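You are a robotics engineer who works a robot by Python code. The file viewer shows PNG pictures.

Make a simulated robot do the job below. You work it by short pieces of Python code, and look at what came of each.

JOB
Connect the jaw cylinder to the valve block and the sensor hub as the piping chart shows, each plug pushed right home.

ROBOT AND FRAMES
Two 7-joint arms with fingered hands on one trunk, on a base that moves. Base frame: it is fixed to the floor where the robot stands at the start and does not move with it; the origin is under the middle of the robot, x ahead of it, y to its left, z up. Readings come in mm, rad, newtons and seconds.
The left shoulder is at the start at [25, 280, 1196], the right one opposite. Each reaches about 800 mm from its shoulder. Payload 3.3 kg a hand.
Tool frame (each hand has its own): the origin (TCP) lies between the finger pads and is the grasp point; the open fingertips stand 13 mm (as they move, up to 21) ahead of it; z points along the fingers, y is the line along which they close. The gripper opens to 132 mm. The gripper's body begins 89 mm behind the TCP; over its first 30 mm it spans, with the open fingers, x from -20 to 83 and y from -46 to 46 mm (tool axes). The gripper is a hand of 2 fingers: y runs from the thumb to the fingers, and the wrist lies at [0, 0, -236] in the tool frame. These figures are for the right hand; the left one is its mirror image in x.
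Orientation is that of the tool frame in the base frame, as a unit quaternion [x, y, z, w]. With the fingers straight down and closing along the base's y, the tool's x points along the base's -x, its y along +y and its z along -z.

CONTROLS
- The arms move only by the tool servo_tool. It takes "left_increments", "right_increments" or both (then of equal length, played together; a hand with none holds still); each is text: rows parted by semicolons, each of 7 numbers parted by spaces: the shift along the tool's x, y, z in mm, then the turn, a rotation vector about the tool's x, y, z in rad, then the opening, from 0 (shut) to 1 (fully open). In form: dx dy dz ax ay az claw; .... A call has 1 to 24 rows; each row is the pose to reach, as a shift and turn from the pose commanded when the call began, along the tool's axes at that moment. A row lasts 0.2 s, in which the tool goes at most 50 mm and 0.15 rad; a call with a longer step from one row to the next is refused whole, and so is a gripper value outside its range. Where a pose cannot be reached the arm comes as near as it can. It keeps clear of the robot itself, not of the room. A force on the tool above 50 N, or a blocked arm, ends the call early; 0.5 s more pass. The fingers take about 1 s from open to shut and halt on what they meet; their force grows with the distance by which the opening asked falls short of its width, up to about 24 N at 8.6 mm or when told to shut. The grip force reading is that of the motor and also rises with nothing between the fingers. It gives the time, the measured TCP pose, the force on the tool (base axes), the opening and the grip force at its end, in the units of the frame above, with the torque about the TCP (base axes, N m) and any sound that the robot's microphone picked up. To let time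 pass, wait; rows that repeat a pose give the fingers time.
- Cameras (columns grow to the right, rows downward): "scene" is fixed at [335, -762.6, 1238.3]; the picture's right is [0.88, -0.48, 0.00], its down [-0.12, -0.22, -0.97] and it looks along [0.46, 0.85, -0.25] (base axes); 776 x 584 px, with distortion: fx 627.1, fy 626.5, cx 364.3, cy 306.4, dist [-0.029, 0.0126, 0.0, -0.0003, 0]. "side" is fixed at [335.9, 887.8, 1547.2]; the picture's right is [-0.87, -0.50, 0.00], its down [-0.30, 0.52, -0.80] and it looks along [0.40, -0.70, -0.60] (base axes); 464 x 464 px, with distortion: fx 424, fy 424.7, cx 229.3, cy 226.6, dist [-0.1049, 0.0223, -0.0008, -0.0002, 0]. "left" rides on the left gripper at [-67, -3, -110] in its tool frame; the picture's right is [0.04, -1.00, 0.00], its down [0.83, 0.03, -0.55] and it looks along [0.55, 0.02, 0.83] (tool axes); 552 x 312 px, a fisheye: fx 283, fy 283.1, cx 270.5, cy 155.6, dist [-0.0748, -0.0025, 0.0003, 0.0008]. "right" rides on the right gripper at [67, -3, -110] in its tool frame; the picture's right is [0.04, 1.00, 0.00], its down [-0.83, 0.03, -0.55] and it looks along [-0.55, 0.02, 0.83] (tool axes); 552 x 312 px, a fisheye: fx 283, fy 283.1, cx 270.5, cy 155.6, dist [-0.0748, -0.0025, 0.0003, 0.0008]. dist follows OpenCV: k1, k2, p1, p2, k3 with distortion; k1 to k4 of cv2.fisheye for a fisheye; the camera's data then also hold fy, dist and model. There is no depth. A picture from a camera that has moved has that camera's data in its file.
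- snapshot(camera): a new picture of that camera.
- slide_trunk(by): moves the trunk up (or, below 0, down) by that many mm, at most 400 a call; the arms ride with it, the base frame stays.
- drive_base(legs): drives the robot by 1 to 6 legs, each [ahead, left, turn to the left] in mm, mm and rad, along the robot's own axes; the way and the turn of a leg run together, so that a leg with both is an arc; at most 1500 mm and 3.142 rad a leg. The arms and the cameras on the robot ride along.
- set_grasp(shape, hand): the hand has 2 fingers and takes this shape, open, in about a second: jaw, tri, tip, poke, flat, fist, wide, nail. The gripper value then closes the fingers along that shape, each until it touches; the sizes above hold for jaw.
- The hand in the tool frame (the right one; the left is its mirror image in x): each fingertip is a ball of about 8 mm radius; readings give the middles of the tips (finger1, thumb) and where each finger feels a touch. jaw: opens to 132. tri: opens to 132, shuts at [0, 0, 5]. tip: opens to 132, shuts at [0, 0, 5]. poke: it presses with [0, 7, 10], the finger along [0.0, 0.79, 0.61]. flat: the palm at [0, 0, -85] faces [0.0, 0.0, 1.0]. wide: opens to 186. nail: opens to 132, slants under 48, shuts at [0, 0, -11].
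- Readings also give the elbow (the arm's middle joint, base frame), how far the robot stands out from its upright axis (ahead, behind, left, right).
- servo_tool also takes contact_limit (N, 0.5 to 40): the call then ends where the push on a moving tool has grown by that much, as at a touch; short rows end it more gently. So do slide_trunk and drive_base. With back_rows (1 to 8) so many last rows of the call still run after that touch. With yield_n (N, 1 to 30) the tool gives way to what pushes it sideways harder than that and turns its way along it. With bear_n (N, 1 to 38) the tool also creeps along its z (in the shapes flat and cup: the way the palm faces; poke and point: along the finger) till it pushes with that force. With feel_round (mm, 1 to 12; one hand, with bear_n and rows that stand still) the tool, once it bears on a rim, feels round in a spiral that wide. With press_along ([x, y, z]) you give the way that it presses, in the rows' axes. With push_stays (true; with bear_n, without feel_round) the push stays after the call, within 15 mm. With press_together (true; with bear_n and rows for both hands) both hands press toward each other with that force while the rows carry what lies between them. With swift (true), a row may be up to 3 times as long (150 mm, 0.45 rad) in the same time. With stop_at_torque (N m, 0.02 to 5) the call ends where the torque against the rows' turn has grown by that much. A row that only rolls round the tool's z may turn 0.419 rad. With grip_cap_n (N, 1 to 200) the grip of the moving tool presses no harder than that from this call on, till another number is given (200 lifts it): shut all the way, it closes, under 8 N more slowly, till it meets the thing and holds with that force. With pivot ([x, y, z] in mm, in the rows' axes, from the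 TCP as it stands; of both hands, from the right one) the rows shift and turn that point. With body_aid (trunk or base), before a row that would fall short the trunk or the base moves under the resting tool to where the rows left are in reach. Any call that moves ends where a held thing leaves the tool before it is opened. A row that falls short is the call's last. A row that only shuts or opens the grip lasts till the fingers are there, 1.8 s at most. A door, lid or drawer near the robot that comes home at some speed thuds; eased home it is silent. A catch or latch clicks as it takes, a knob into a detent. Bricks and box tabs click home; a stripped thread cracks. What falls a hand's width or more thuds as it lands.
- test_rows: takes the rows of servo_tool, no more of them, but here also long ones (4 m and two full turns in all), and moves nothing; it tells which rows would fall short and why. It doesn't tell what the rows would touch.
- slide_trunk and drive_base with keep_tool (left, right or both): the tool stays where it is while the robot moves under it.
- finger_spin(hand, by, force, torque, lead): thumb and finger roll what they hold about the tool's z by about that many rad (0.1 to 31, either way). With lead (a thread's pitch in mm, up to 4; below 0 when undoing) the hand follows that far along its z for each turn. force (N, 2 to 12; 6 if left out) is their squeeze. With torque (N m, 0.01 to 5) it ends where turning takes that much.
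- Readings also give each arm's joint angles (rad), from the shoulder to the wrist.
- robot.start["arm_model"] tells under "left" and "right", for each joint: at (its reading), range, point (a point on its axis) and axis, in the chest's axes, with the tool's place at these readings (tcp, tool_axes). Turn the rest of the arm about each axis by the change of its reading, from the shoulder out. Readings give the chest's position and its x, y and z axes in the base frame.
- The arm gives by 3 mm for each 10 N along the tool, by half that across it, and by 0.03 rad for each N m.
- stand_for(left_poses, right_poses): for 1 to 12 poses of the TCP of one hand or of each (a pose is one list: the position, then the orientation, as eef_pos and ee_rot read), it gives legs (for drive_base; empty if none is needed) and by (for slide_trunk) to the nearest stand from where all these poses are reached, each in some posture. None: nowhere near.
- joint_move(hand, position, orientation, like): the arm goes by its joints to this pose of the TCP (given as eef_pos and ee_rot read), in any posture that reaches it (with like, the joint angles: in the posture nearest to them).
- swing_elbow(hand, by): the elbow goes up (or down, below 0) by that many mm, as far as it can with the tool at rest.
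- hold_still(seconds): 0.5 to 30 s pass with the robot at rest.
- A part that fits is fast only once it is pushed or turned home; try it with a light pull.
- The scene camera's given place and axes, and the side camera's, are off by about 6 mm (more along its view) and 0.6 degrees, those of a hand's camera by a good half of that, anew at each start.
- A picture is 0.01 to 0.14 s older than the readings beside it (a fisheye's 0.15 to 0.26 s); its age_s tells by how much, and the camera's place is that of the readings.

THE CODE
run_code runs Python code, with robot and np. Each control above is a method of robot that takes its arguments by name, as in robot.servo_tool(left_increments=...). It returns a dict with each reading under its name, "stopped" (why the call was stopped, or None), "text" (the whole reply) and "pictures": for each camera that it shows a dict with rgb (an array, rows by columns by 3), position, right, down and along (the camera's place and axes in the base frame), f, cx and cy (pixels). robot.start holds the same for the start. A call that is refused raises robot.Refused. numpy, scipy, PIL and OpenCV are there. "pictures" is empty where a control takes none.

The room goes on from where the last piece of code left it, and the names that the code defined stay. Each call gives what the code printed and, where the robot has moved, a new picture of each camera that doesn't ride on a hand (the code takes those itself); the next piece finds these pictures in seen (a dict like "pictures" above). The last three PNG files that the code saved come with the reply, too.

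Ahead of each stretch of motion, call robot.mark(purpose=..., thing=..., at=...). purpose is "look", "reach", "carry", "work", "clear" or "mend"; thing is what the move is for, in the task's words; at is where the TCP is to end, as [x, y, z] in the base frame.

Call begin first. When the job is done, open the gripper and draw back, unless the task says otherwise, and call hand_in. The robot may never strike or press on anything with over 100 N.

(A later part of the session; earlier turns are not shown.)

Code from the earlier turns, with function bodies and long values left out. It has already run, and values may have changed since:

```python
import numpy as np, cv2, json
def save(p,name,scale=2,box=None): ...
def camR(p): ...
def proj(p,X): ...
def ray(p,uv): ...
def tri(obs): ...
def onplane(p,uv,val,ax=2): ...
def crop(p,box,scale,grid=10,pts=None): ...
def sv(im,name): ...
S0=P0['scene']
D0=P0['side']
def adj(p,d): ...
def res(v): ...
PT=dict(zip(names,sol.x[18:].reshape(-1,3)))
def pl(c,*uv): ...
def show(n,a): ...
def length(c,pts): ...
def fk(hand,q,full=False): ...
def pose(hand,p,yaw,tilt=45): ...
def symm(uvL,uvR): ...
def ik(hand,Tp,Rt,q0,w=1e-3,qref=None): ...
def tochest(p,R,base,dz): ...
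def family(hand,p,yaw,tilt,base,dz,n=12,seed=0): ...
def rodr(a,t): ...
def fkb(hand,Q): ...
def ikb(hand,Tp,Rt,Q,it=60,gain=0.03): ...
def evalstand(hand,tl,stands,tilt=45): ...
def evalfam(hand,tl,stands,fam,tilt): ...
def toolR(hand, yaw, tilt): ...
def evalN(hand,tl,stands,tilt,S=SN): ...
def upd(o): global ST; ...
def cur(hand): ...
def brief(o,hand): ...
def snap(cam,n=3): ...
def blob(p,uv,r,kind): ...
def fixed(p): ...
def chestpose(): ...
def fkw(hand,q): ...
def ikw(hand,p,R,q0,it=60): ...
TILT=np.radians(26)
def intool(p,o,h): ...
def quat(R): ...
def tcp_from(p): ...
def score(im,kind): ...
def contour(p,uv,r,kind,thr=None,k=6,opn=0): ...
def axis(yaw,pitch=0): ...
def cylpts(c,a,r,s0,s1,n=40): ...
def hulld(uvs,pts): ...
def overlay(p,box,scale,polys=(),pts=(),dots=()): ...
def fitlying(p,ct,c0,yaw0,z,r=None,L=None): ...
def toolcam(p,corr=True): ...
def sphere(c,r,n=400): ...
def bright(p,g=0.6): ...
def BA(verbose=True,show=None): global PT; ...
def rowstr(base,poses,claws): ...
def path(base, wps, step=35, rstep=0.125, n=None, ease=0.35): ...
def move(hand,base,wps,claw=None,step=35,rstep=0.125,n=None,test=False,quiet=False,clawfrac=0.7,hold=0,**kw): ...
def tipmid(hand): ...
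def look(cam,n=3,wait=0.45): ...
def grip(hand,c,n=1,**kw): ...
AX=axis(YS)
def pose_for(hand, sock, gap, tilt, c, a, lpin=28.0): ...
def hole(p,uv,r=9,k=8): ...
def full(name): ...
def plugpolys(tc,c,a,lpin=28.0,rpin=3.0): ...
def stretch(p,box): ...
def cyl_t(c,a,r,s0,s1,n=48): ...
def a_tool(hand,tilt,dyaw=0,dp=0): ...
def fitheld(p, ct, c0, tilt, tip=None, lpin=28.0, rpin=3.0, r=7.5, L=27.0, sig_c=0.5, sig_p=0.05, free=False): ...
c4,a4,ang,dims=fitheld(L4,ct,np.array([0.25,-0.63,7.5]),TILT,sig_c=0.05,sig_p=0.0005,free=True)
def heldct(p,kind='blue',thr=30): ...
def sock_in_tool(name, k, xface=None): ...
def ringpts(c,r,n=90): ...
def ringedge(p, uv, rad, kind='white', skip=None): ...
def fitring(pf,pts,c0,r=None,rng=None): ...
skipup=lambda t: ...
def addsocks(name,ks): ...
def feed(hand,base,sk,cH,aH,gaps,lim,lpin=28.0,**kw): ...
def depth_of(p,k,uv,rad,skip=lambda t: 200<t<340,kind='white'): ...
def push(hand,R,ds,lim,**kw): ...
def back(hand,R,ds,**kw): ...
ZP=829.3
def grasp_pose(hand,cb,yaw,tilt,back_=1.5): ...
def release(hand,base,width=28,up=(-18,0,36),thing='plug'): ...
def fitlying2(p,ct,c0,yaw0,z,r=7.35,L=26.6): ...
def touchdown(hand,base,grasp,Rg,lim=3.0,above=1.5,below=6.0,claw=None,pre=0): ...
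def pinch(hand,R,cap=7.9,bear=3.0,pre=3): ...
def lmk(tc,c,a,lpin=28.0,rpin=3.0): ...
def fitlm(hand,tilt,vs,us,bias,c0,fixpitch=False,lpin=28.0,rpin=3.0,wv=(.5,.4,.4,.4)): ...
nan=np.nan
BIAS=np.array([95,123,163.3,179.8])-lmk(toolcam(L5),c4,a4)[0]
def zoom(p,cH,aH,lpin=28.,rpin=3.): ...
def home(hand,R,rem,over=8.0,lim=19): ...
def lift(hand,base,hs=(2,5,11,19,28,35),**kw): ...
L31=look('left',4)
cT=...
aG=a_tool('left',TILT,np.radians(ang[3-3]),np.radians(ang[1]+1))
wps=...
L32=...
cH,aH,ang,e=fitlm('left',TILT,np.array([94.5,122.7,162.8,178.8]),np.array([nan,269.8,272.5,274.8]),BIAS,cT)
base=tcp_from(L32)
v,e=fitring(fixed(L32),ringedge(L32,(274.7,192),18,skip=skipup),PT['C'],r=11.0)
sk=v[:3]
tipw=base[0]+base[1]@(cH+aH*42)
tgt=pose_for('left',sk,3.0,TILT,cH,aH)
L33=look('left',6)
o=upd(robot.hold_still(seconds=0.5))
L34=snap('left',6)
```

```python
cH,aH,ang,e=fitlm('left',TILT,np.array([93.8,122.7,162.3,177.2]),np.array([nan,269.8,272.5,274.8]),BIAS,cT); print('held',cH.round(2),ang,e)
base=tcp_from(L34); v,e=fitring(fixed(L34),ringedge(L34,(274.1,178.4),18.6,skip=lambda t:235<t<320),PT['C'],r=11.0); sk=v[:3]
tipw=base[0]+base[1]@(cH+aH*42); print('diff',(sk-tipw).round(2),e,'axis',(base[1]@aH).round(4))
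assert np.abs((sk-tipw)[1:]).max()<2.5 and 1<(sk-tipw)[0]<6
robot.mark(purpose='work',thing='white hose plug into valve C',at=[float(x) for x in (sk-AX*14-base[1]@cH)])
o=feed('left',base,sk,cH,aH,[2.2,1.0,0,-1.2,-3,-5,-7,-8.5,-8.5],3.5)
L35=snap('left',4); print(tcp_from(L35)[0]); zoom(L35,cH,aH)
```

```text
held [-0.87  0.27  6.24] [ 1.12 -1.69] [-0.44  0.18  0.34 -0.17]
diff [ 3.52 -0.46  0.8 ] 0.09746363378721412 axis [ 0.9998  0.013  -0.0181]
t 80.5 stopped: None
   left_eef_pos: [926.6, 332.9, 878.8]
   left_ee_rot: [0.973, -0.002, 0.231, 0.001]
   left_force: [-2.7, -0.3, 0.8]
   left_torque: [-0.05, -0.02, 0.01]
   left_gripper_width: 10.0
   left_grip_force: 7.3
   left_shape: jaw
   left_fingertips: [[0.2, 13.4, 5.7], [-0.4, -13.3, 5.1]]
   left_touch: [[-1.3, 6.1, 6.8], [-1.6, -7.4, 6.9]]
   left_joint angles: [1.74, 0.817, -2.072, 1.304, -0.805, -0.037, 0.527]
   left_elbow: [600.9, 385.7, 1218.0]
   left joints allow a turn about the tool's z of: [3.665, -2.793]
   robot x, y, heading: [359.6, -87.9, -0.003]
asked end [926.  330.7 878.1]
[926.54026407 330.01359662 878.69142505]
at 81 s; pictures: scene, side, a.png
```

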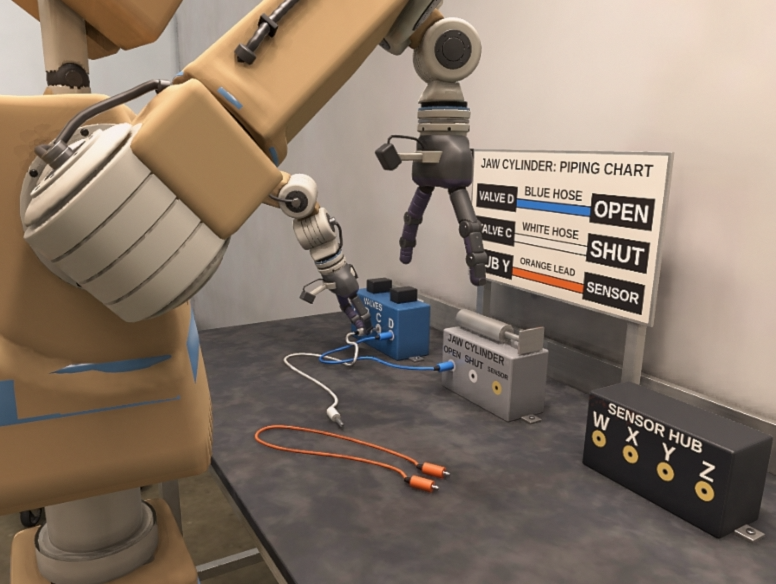

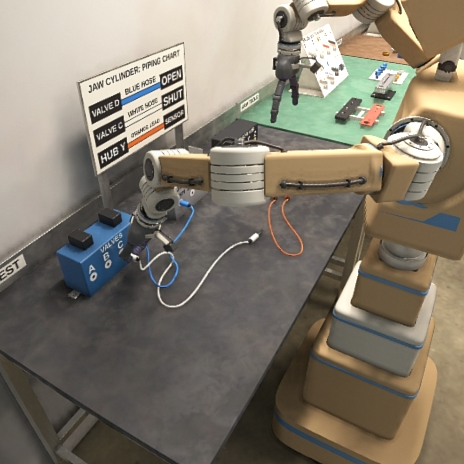

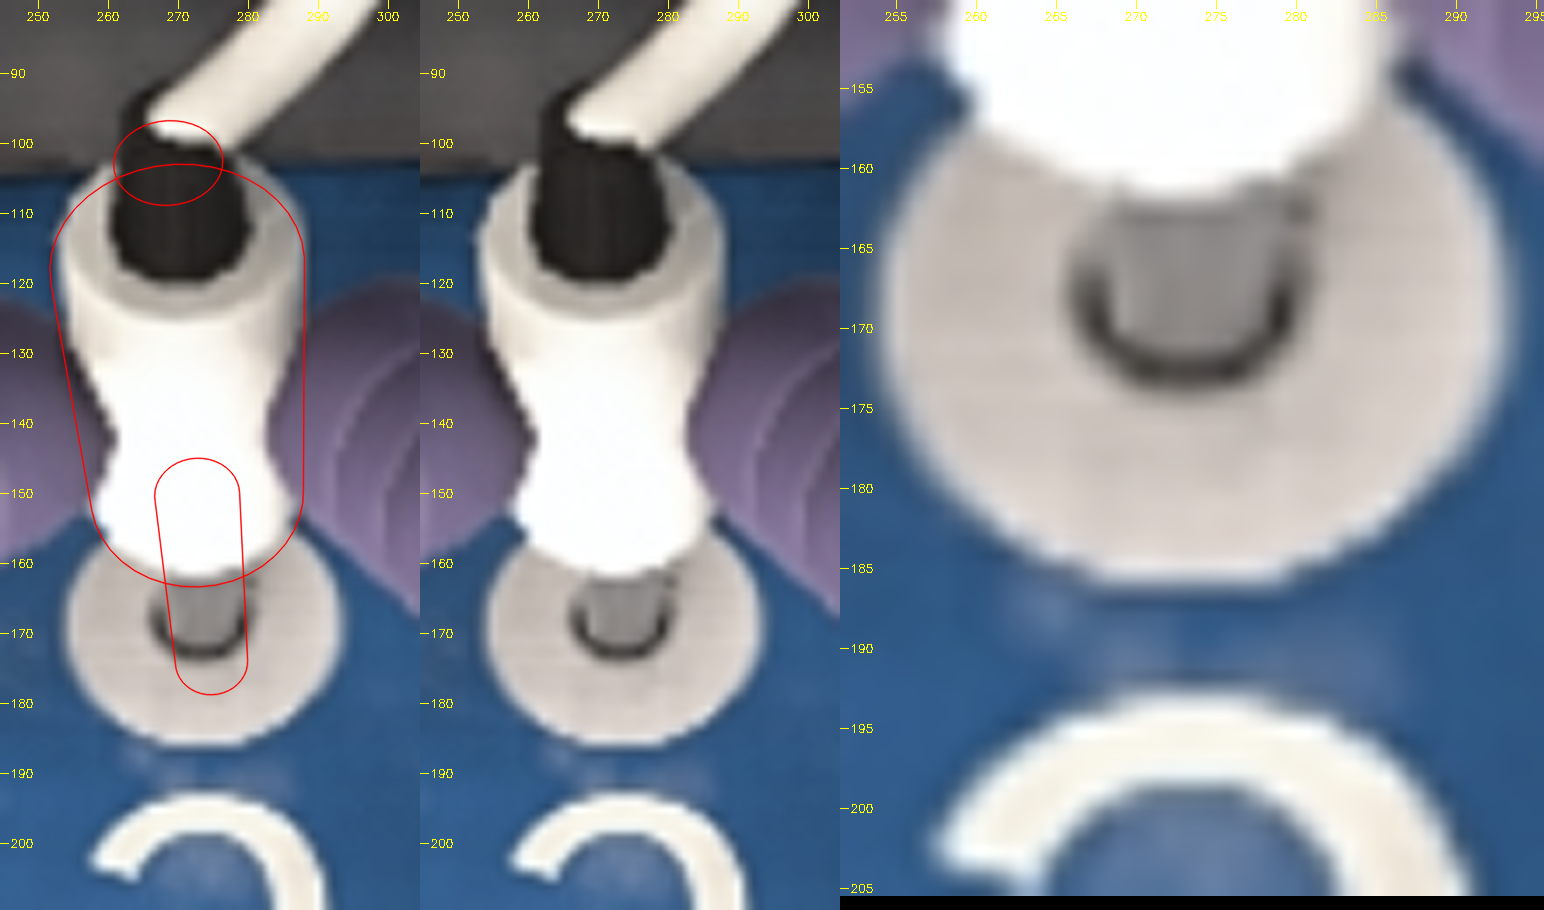

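```python
w_,t_,e=depth_of(L35,'C',(273.6,169.3),19.8,skip=lambda t:215<t<325); rem=(t_-cH)@aH-14; print('remaining',rem)
assert 17<rem<23
o=home('left',tcp_from(L35)[1],rem,over=7.8)
L36=snap('left',3); ims=[crop(L36,(235,85,315,195),6)]
if 'snap' in o['text']:
    o=back('left',tcp_from(L36)[1],[-4,-8,-11,-12.5,-12.5,-12.5])
    L37=snap('left',3); ims.append(crop(L37,(235,85,315,195),6))
sv(np.hstack(ims),'a.png')
```

```text
remaining 20.36867959129932
[ 0.5  3.   6.   9.  12.  15.  18.  21.  22.2 23.4 24.6 25.8 27.  28.2]
t 83.7 stopped: None
   left_eef_pos: [947.6, 331.8, 878.8]
   left_ee_rot: [0.974, -0.002, 0.225, 0.0]
   left_force: [-17.6, 0.4, 3.5]
   left_torque: [0.01, 0.08, 0.01]
   left_gripper_width: 9.9
   left_grip_force: 23.8
   left_shape: jaw
   left_fingertips: [[-0.2, 10.7, 4.1], [-0.2, -10.1, 4.5]]
   left_touch: [[-1.4, 7.1, 6.0], [-1.8, -6.1, 5.7]]
   left_joint angles: [1.709, 0.712, -2.07, 1.107, -0.808, 0.061, 0.483]
   left_elbow: [619.3, 361.1, 1218.4]
   left joints allow a turn about the tool's z of: [3.665, -6.283]
   robot x, y, heading: [359.6, -87.9, -0.003]
   heard: snap
t 84.9 stopped: None
   left_eef_pos: [945.2, 331.1, 880.0]
   left_ee_rot: [0.972, -0.002, 0.234, 0.001]
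   left_force: [6.3, 0.8, 0.1]
   left_mean force: [6.13, 1.38, 0.54]
   left_torque: [0.02, -0.01, 0.04]
   left_gripper_width: 9.2
   left_grip_force: 24.1
   left_shape: jaw
   left_fingertips: [[-0.2, 10.7, 4.1], [-0.1, -10.3, 3.9]]
   left_touch: [[-0.9, 8.1, 6.1], [-1.3, -6.3, 6.1]]
   left_joint angles: [1.749, 0.75, -2.114, 1.201, -0.775, 0.026, 0.527]
   left_elbow: [612.9, 369.9, 1219.3]
   left joints allow a turn about the tool's z of: [3.665, -6.283]
   robot x, y, heading: [359.7, -87.9, -0.003]
at 85 s; pictures: scene, side, a.png
```

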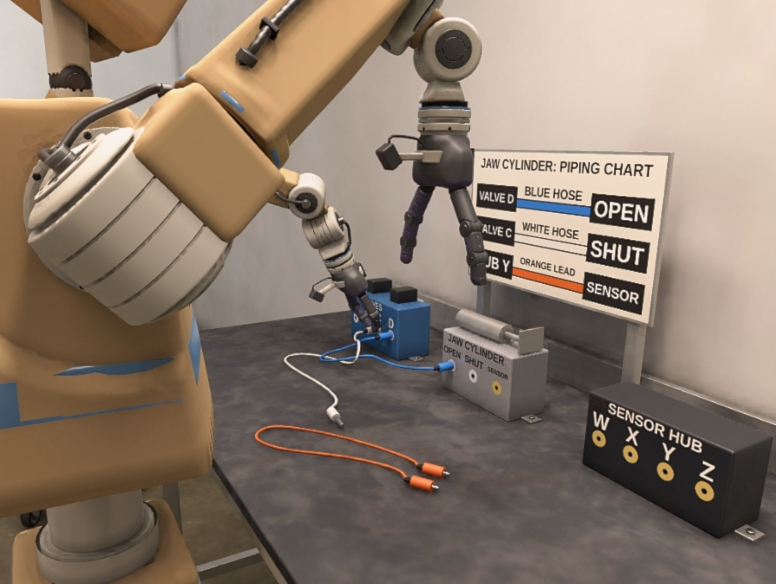

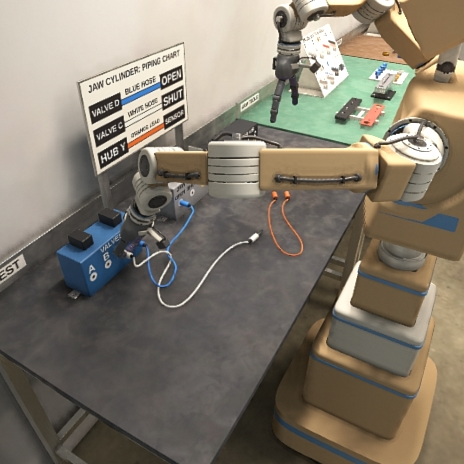

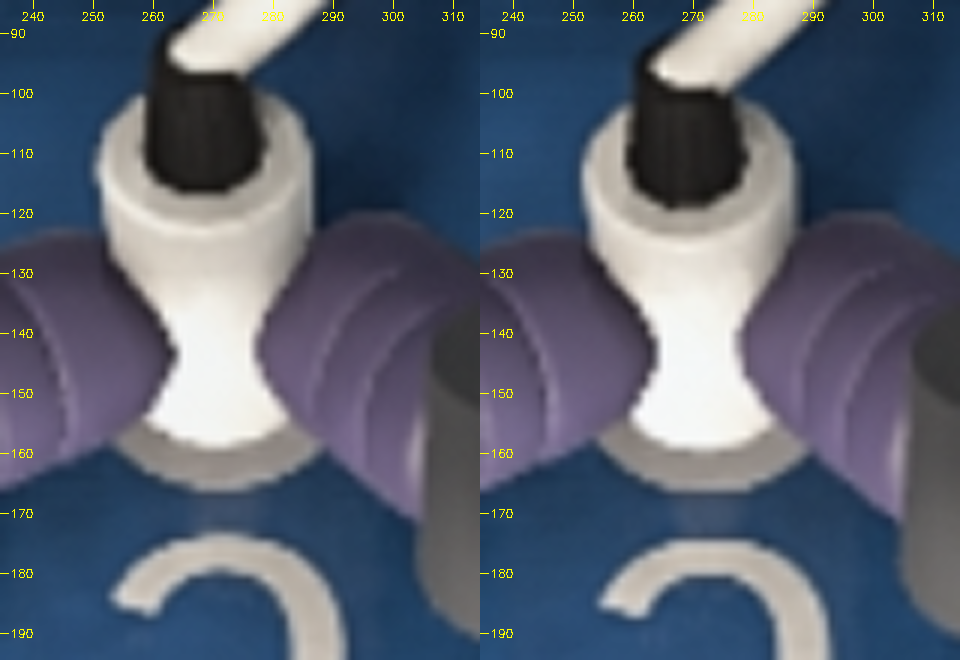

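```python
T,R=tcp_from(L37); base=release('left',(T-AX*3.0,R),width=23.5,up=(-16,0,46),thing='white hose plug in valve C')
L38=snap('left',3); save(L38,'a.png',2)
Sx=snap('scene',4); Dx=snap('side',4)
sv(np.hstack([crop(Dx,(120,185,280,315),5),crop(Sx,(275,310,425,440),5)]),'b.png')
sv(np.hstack([crop(D0,(238,220,272,252),10),crop(Dx,(238,220,272,252),10),crop(S0,(318,398,352,430),10),crop(Sx,(318,398,352,430),10)]),'c.png')
```

```text
t 88.5 stopped: None
   left_eef_pos: [926.9, 332.5, 923.4]
   left_ee_rot: [0.973, -0.001, 0.23, 0.0]
   left_force: [0.3, -0.7, -0.2]
   left_torque: [0.01, 0.04, -0.05]
   left_gripper_width: 25.3
   left_grip_force: 0.1
   left_shape: jaw
   left_fingertips: [[-0.5, 19.9, 5.3], [-0.4, -20.2, 4.2]]
   left_joint angles: [1.871, 0.819, -2.084, 1.333, -0.908, 0.014, 0.55]
   left_elbow: [596.7, 381.9, 1244.3]
   left joints allow a turn about the tool's z of: [3.665, -2.793]
   robot x, y, heading: [359.6, -87.9, -0.003]
at 88 s; pictures: scene, side, a.png, b.png, c.png
```

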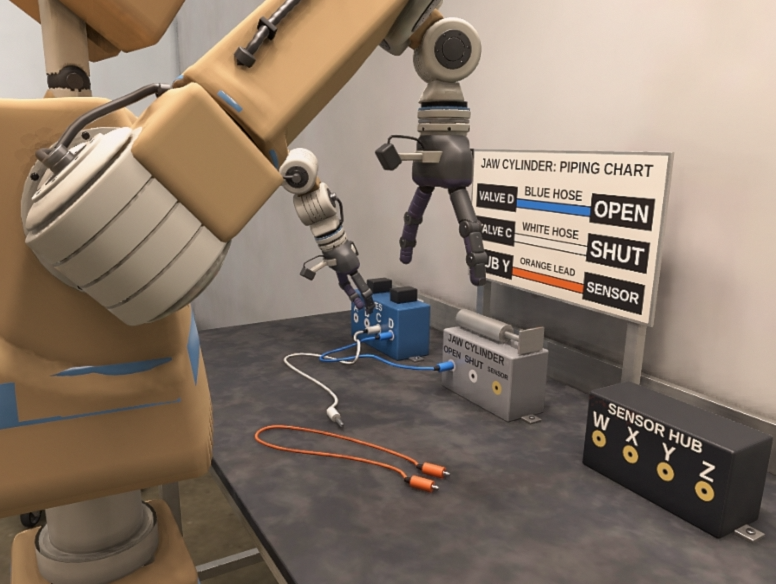

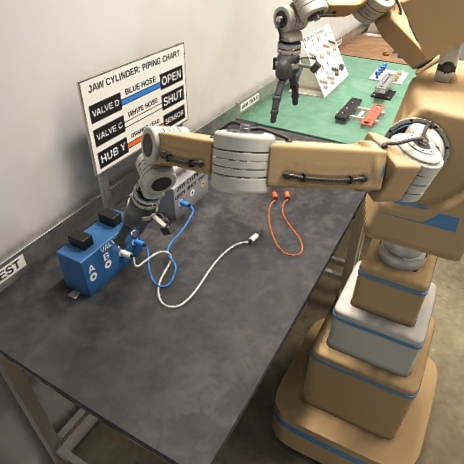

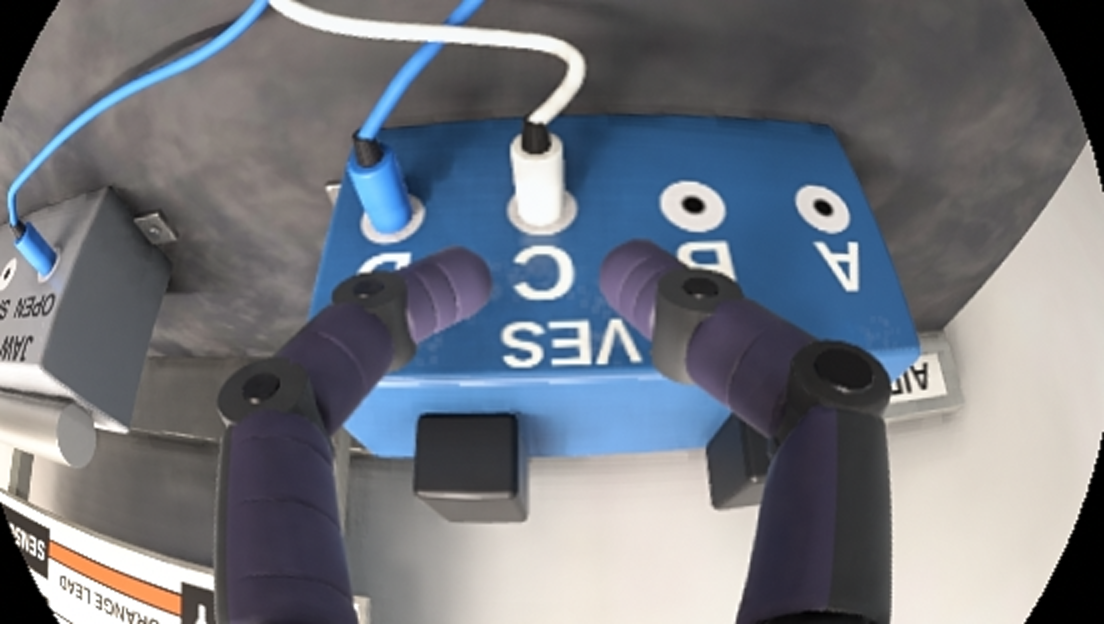

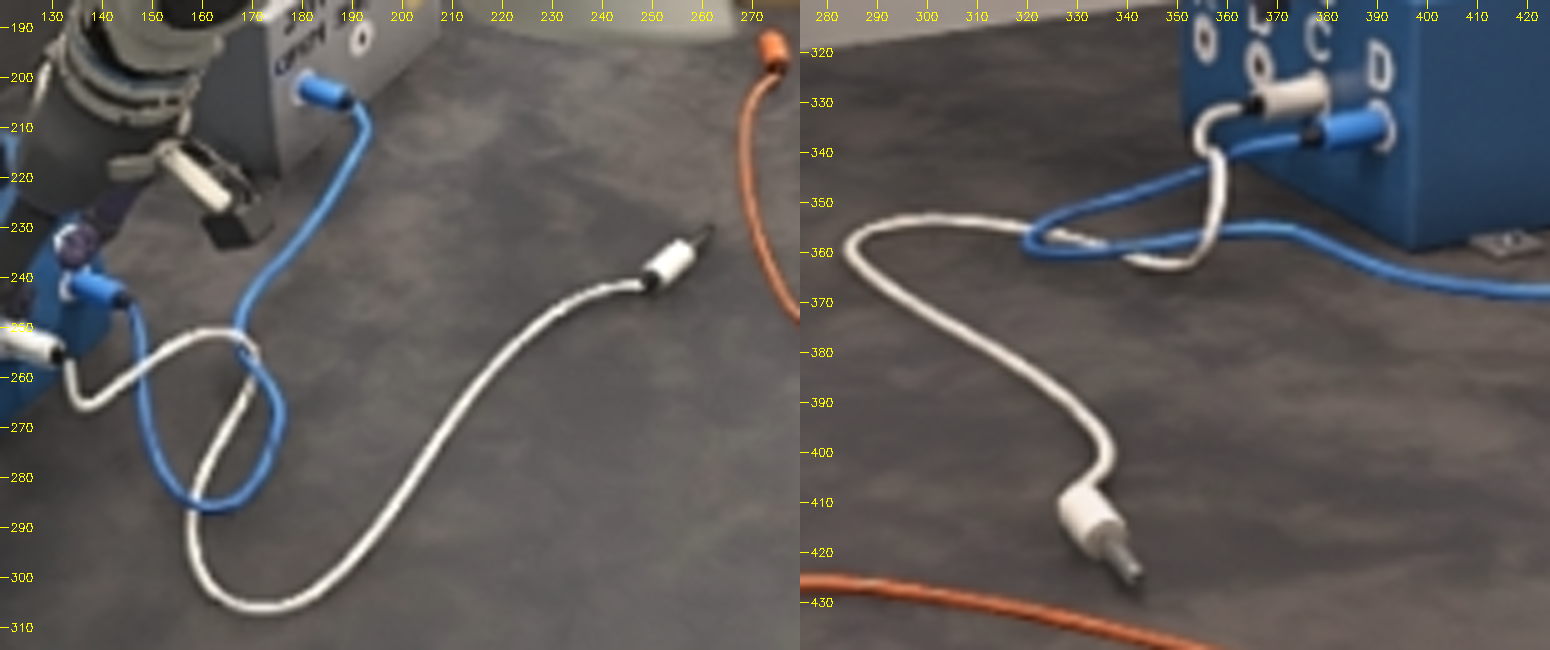

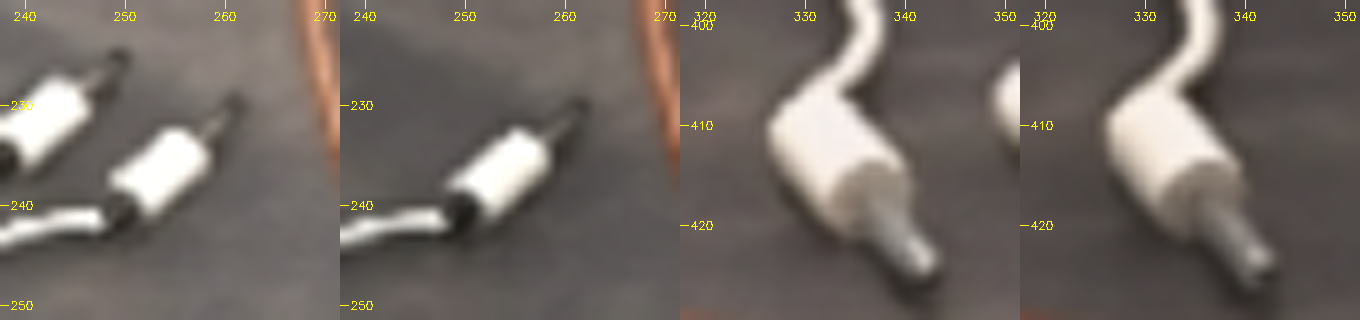

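```python
cb=np.array([PT['w1'][0]-0.7,PT['w1'][1],ZP]); yawb=np.radians(-97.3); g,Rg=grasp_pose('left',cb,yawb,TILT,back_=2.0)
robot.mark(purpose='reach',thing='second white hose plug',at=[float(x) for x in g])
base=(0.5*(tcp_from(L38)[0]+cur('left')[0]),tcp_from(L38)[1])
wps=[(np.array([830,215,925.]),toolR('left',np.radians(-48),TILT)),(g+[5,18,48],toolR('left',yawb+0.08,TILT)),(g+[0,0,24],Rg)]
o=move('left',base,wps,step=32,rstep=0.135,test=True)
if 'every row is in reach' in o['text']:
    o=move('left',base,wps,step=32,rstep=0.135,hold=1)
    L39=snap('left',4); print(tcp_from(L39)[0],wps[-1][0])
    pf=fixed(L39); uv=proj(pf,cb)[0]; ct=contour(L39,uv+[0,3],36,'white',thr=150); ct=ct[(ct[:,1]>uv[1]-6)]
    v,e=fitlying2(pf,ct,cb,yawb,ZP,r=7.48,L=27.2); print(v.round(2),np.degrees(v[2]),e)
    sv(overlay(L39,(205,50,345,165),7,[proj(pf,cylpts(np.array([v[0],v[1],ZP]),axis(v[2]),7.48,-13.6,13.6)),proj(pf,cylpts(np.array([v[0],v[1],ZP]),axis(v[2]),3,14,42))],dots=ct),'a.png')
```

```text
14 rows: every row is in reach
left fingertips at the last pose, as now bent (base frame): [[712.0, 74.0, 855.0], [751.0, 69.0, 855.0]]
15 rows
t 91.8 stopped: None
   left_eef_pos: [730.6, 73.2, 858.7]
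   left_ee_rot: [-0.643, 0.732, -0.148, -0.168]
   left_force: [-1.3, -0.1, 0.5]
   left_torque: [-0.02, 0.01, -0.01]
   left_gripper_width: 25.3
   left_grip_force: 0.2
   left_shape: jaw
   left_fingertips: [[-0.5, 19.9, 5.3], [-0.4, -20.2, 4.2]]
   left_joint angles: [1.791, 0.653, -2.149, 1.854, -0.691, 0.244, -0.482]
   left_elbow: [629.8, 347.4, 1228.8]
   left joints allow a turn about the tool's z of: [2.618, -3.665]
   robot x, y, heading: [359.6, -87.9, -0.003]
[729.16623009  71.93441712 859.40063284] [732.1963482   74.02384695 859.72433202]
[729.62  70.57  -1.71] -97.74276570718274 0.2434157690225902
at 92 s; pictures: scene, side, a.png
```

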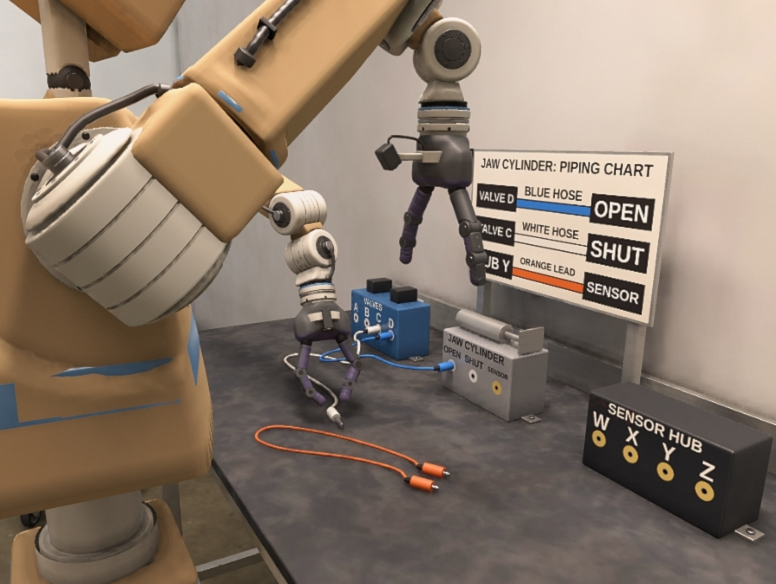

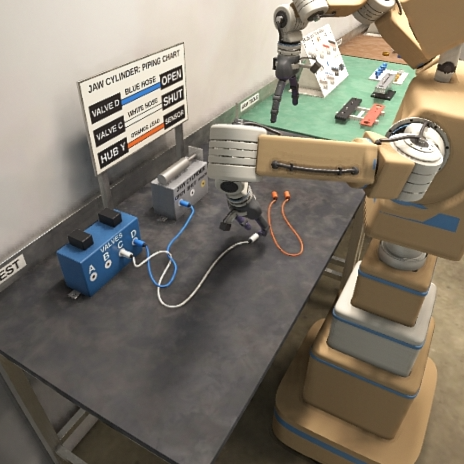

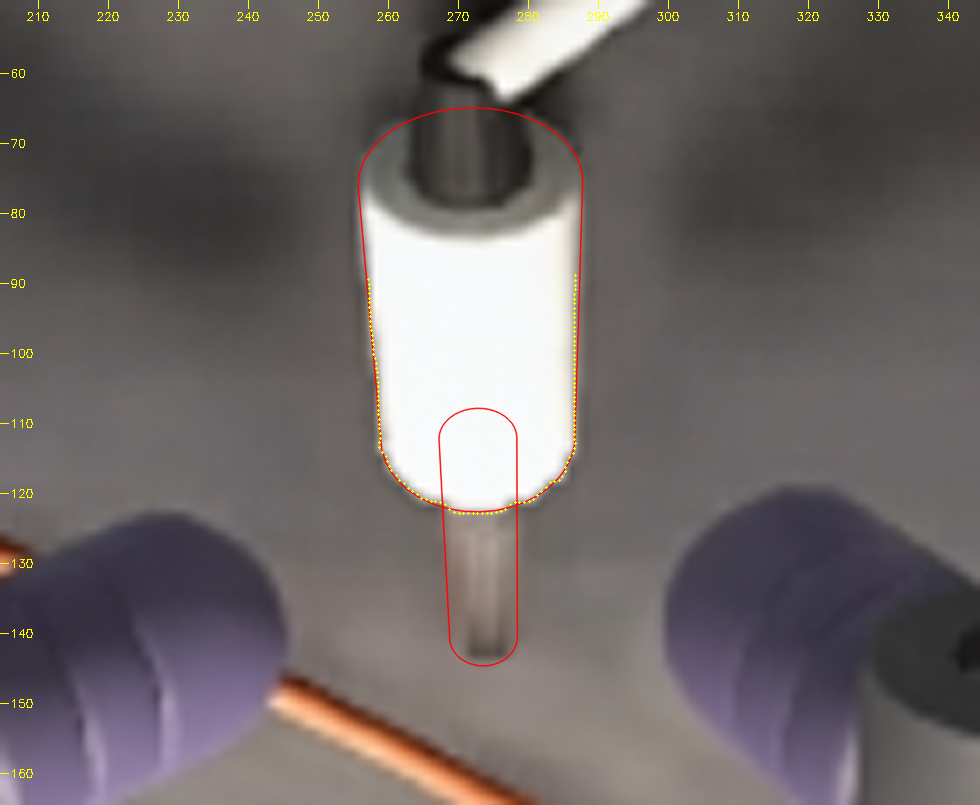

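```python
cb=np.array([v[0],v[1],ZP]); yawb=v[2]+0.003
g,Rg=grasp_pose('left',cb,yawb,TILT,back_=2.3); print(g)
o=touchdown('left',tcp_from(L39),g,Rg,lim=2.5,above=2.0,below=5.0)
L40=snap('left',3); print(tcp_from(L40)[0])
uvc=np.mean(contour(L40,(273,145),30,'white',thr=190),0); print(uvc)
assert abs(uvc[0]-273.5)<6 and 138<uvc[1]<154 and tcp_from(L40)[0][2]<838.5
o=pinch('left',tcp_from(L40)[1])
L41=snap('left',3)
tgt=pose_for('left',PT['SHUT'],12,TILT,np.array([0.,-0.2,6.8]),a_tool('left',TILT,0,np.radians(2)))
robot.mark(purpose='carry',thing='white hose plug to SHUT',at=[float(x) for x in tgt[0]])
o=lift('left',tcp_from(L41),hs=(2,5,11,20,30,36),grip_cap_n=10.5)
L42=snap('left',4)
sv(np.hstack([crop(p,(235,80,315,200),6) for p in (L40,L41,L42)]),'a.png')
```

```text
[729.59756642  74.97124158 835.72433202]
t 94.6 stopped: stopped in row 11 (left hand): the force on the tool changed by as much as was asked; the commanded pose now lies on the row's line, as far along as the tool got
   left_eef_pos: [731.9, 76.2, 834.3]
   left_ee_rot: [-0.644, 0.732, -0.148, -0.167]
   left_force: [0.1, 0.5, 1.5]
   left_torque: [-0.03, 0.07, 0.0]
   left_gripper_width: 23.6
   left_grip_force: 0.0
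   left_shape: jaw
   left_fingertips: [[-0.5, 19.9, 5.3], [-0.4, -20.2, 4.2]]
   left_touch: [[-4.7, 19.8, 15.0], -]
   left_joint angles: [1.728, 0.644, -2.162, 1.805, -0.66, 0.223, -0.529]
   left_elbow: [633.0, 347.5, 1213.8]
   left joints allow a turn about the tool's z of: [2.618, -3.665]
   robot x, y, heading: [359.6, -87.9, -0.003]
   stopped in row 11 (left hand): the force on the tool changed by as much as was asked; the commanded pose now lies on the row's line, as far along as the tool got
[731.86981655  75.23496104 835.35079855]
[272.12389771 144.24206349]
t 96.9 stopped: None
   left_eef_pos: [731.8, 76.5, 833.9]
   left_ee_rot: [-0.644, 0.732, -0.149, -0.166]
   left_force: [0.9, 0.3, 1.2]
   left_mean force: [0.08, -0.25, 2.16]
   left_torque: [-0.02, -0.03, -0.03]
   left_gripper_width: 12.7
   left_grip_force: 3.5
   left_shape: jaw
   left_fingertips: [[-0.5, 13.5, 4.8], [0.3, -13.5, 4.8]]
   left_touch: [[-1.2, 7.8, 6.4], [-2.2, -8.5, 9.2]]
   left_joint angles: [1.728, 0.644, -2.162, 1.805, -0.66, 0.222, -0.531]
   left_elbow: [633.8, 345.4, 1216.3]
   left joints allow a turn about the tool's z of: [2.618, -3.665]
   robot x, y, heading: [359.6, -87.9, -0.003]
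t 98.5 stopped: None
   left_eef_pos: [732.0, 77.9, 870.7]
   left_ee_rot: [-0.643, 0.733, -0.149, -0.168]
   left_force: [0.2, 0.0, -0.7]
   left_torque: [0.01, -0.04, -0.01]
   left_gripper_width: 11.0
   left_grip_force: 4.2
   left_shape: jaw
   left_fingertips: [[-0.5, 13.5, 4.8], [0.3, -13.0, 5.2]]
   left_touch: [[-0.7, 7.7, 6.1], [-1.5, -6.4, 7.1]]
   left_joint angles: [1.81, 0.674, -2.126, 1.868, -0.721, 0.26, -0.48]
   left_elbow: [625.5, 349.9, 1236.3]
   left joints allow a turn about the tool's z of: [2.618, -3.665]
   robot x, y, heading: [359.6, -87.9, -0.003]
at 98 s; pictures: scene, side, a.png
```

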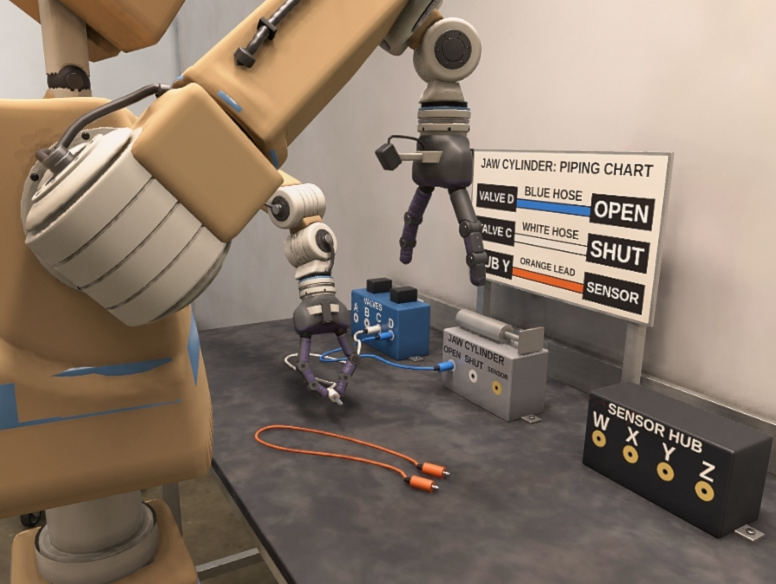

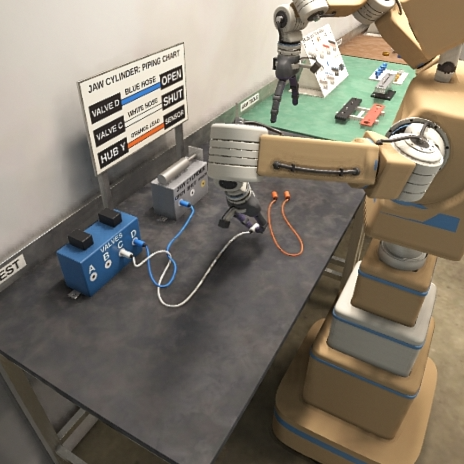

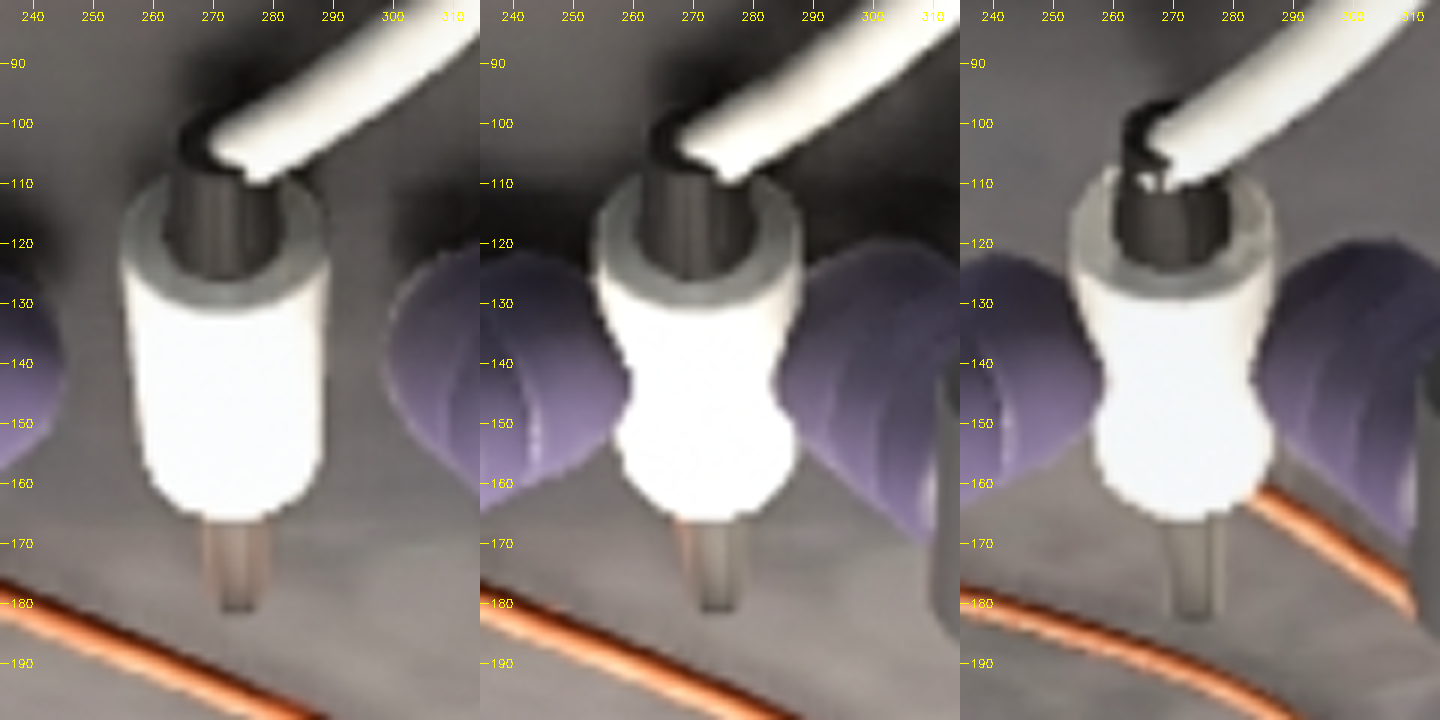

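```python
cT,aT,ang,e=fitlm('left',TILT,np.array([97.8,126.2,166.2,181.8]),np.array([nan,271.0,272.3,274.0]),BIAS,c4,fixpitch=True); print('table',cT.round(2),ang,e)
cH,aH,ang,e=fitlm('left',TILT,np.array([95.8,124.8,166.2,183.2]),np.array([nan,270.0,271.8,273.4]),BIAS,cT); print('held',cH.round(2),ang,e)
tgt=pose_for('left',PT['SHUT'],11,TILT,cH,aH)
base=(0.5*(tcp_from(L42)[0]+cur('left')[0]),tcp_from(L42)[1])
wps=[(np.array([805,30,882.]),toolR('left',np.radians(-50),TILT-0.01)),(tgt[0]+[-24,0,2],toolR('left',np.radians(-5),TILT-0.03)),tgt]
o=move('left',base,wps,step=22,rstep=0.125,test=True)
if 'every row is in reach' in o['text']:
    o=move('left',base,wps,step=22,rstep=0.125,hold=1)
    L43=snap('left',6); print(tcp_from(L43)[0],tgt[0]); save(L43,'b.png',2); zoom(L43,cH,aH)
```

```text
table [2.01 0.14 7.61] [0.1 0. ] [-0.62  0.03  0.52  0.14]
held [1.37 0.49 7.03] [0.17 1.73] [-0.64  0.31  0.35 -0.16]
15 rows: every row is in reach
left fingertips at the last pose, as now bent (base frame): [[912.0, 0.0, 872.0], [912.0, 27.0, 872.0]]
16 rows
t 101.9 stopped: None
   left_eef_pos: [909.5, 12.4, 875.5]
   left_ee_rot: [0.977, 0.002, 0.212, -0.001]
   left_force: [-0.5, 0.6, -1.1]
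   left_torque: [0.03, -0.02, -0.03]
   left_gripper_width: 10.5
   left_grip_force: 4.4
   left_shape: jaw
   left_fingertips: [[0.5, 13.5, 5.1], [0.3, -13.0, 4.1]]
   left_touch: [[-0.1, 7.6, 7.5], [-1.9, -7.2, 6.4]]
   left_joint angles: [1.691, 0.042, -1.922, 1.187, -1.114, -0.182, 1.169]
   left_elbow: [676.4, 175.2, 1211.8]
   left joints allow a turn about the tool's z of: [4.538, -4.887]
   robot x, y, heading: [359.6, -87.9, -0.003]
[909.30016845  11.09383521 878.19777327] [908.62067381  15.02061734 876.54383505]
at 104 s; pictures: scene, side, b.png, a.png
```

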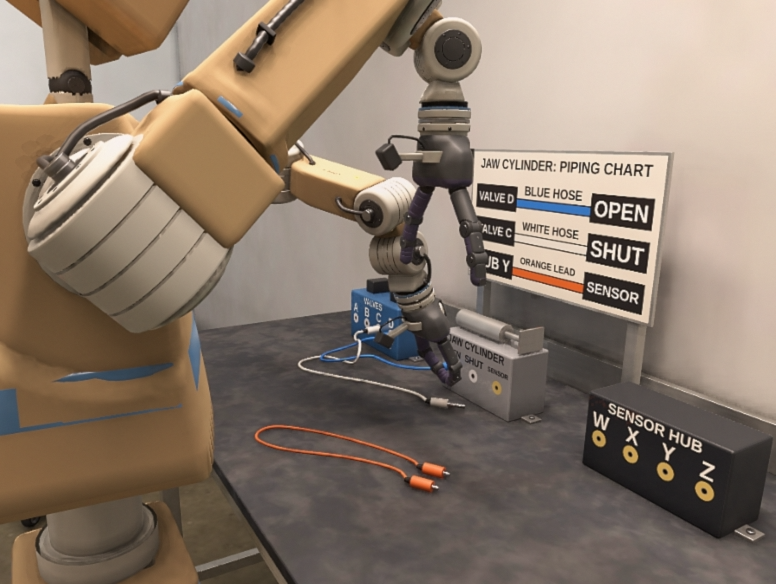

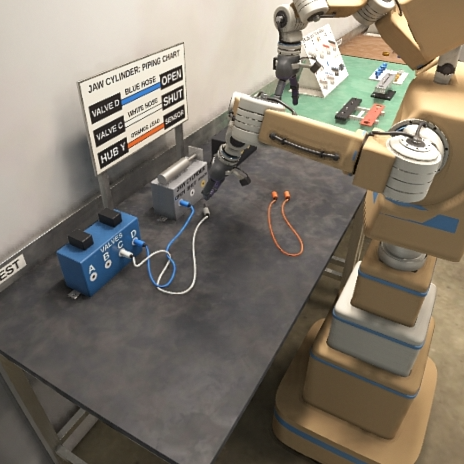

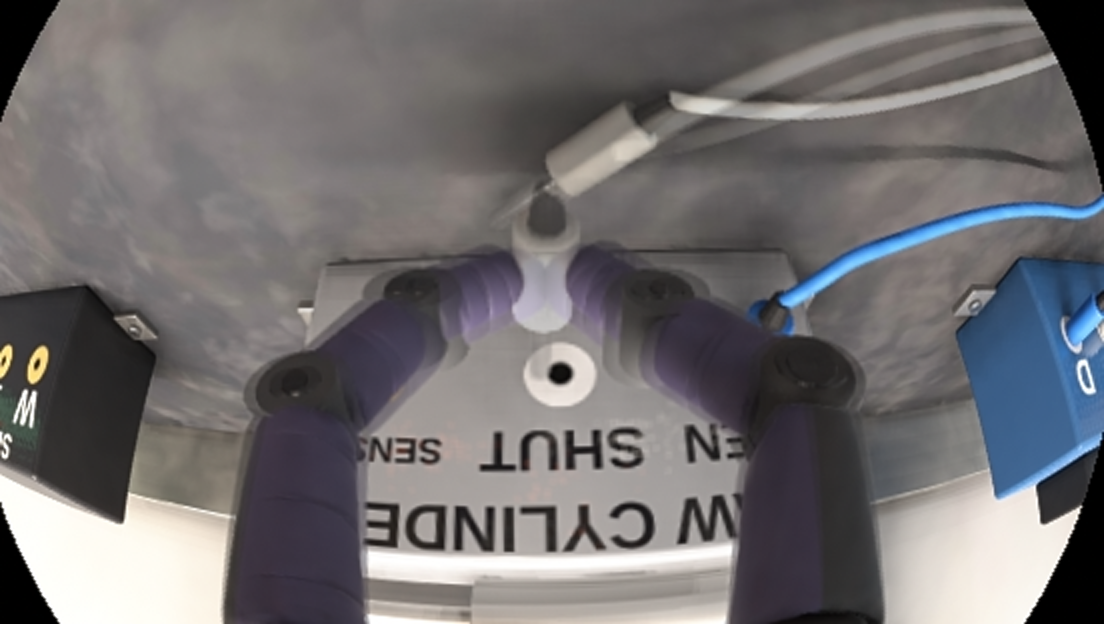

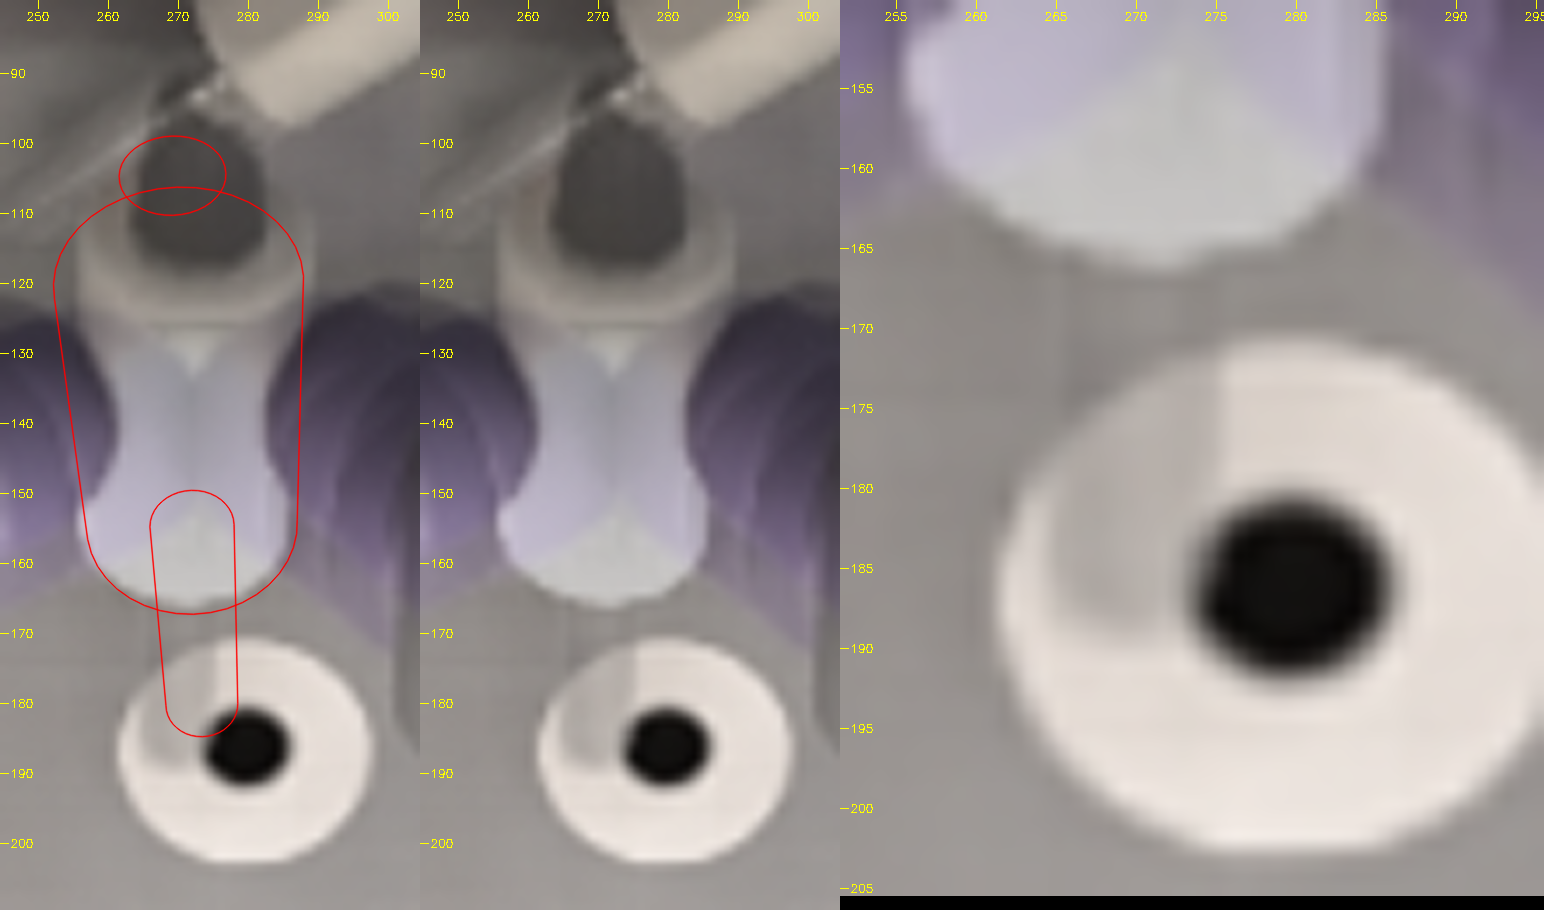

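```python
L44=snap('left',4); Sx=snap('scene',4); Dx=snap('side',4)
sv(crop(L44,(230,20,390,130),8),'a.png')
sv(np.hstack([crop(Dx,(120,185,240,305),6),crop(Sx,(380,320,500,440),6)]),'b.png')
```

```text
at 104 s; pictures: a.png, b.png
```

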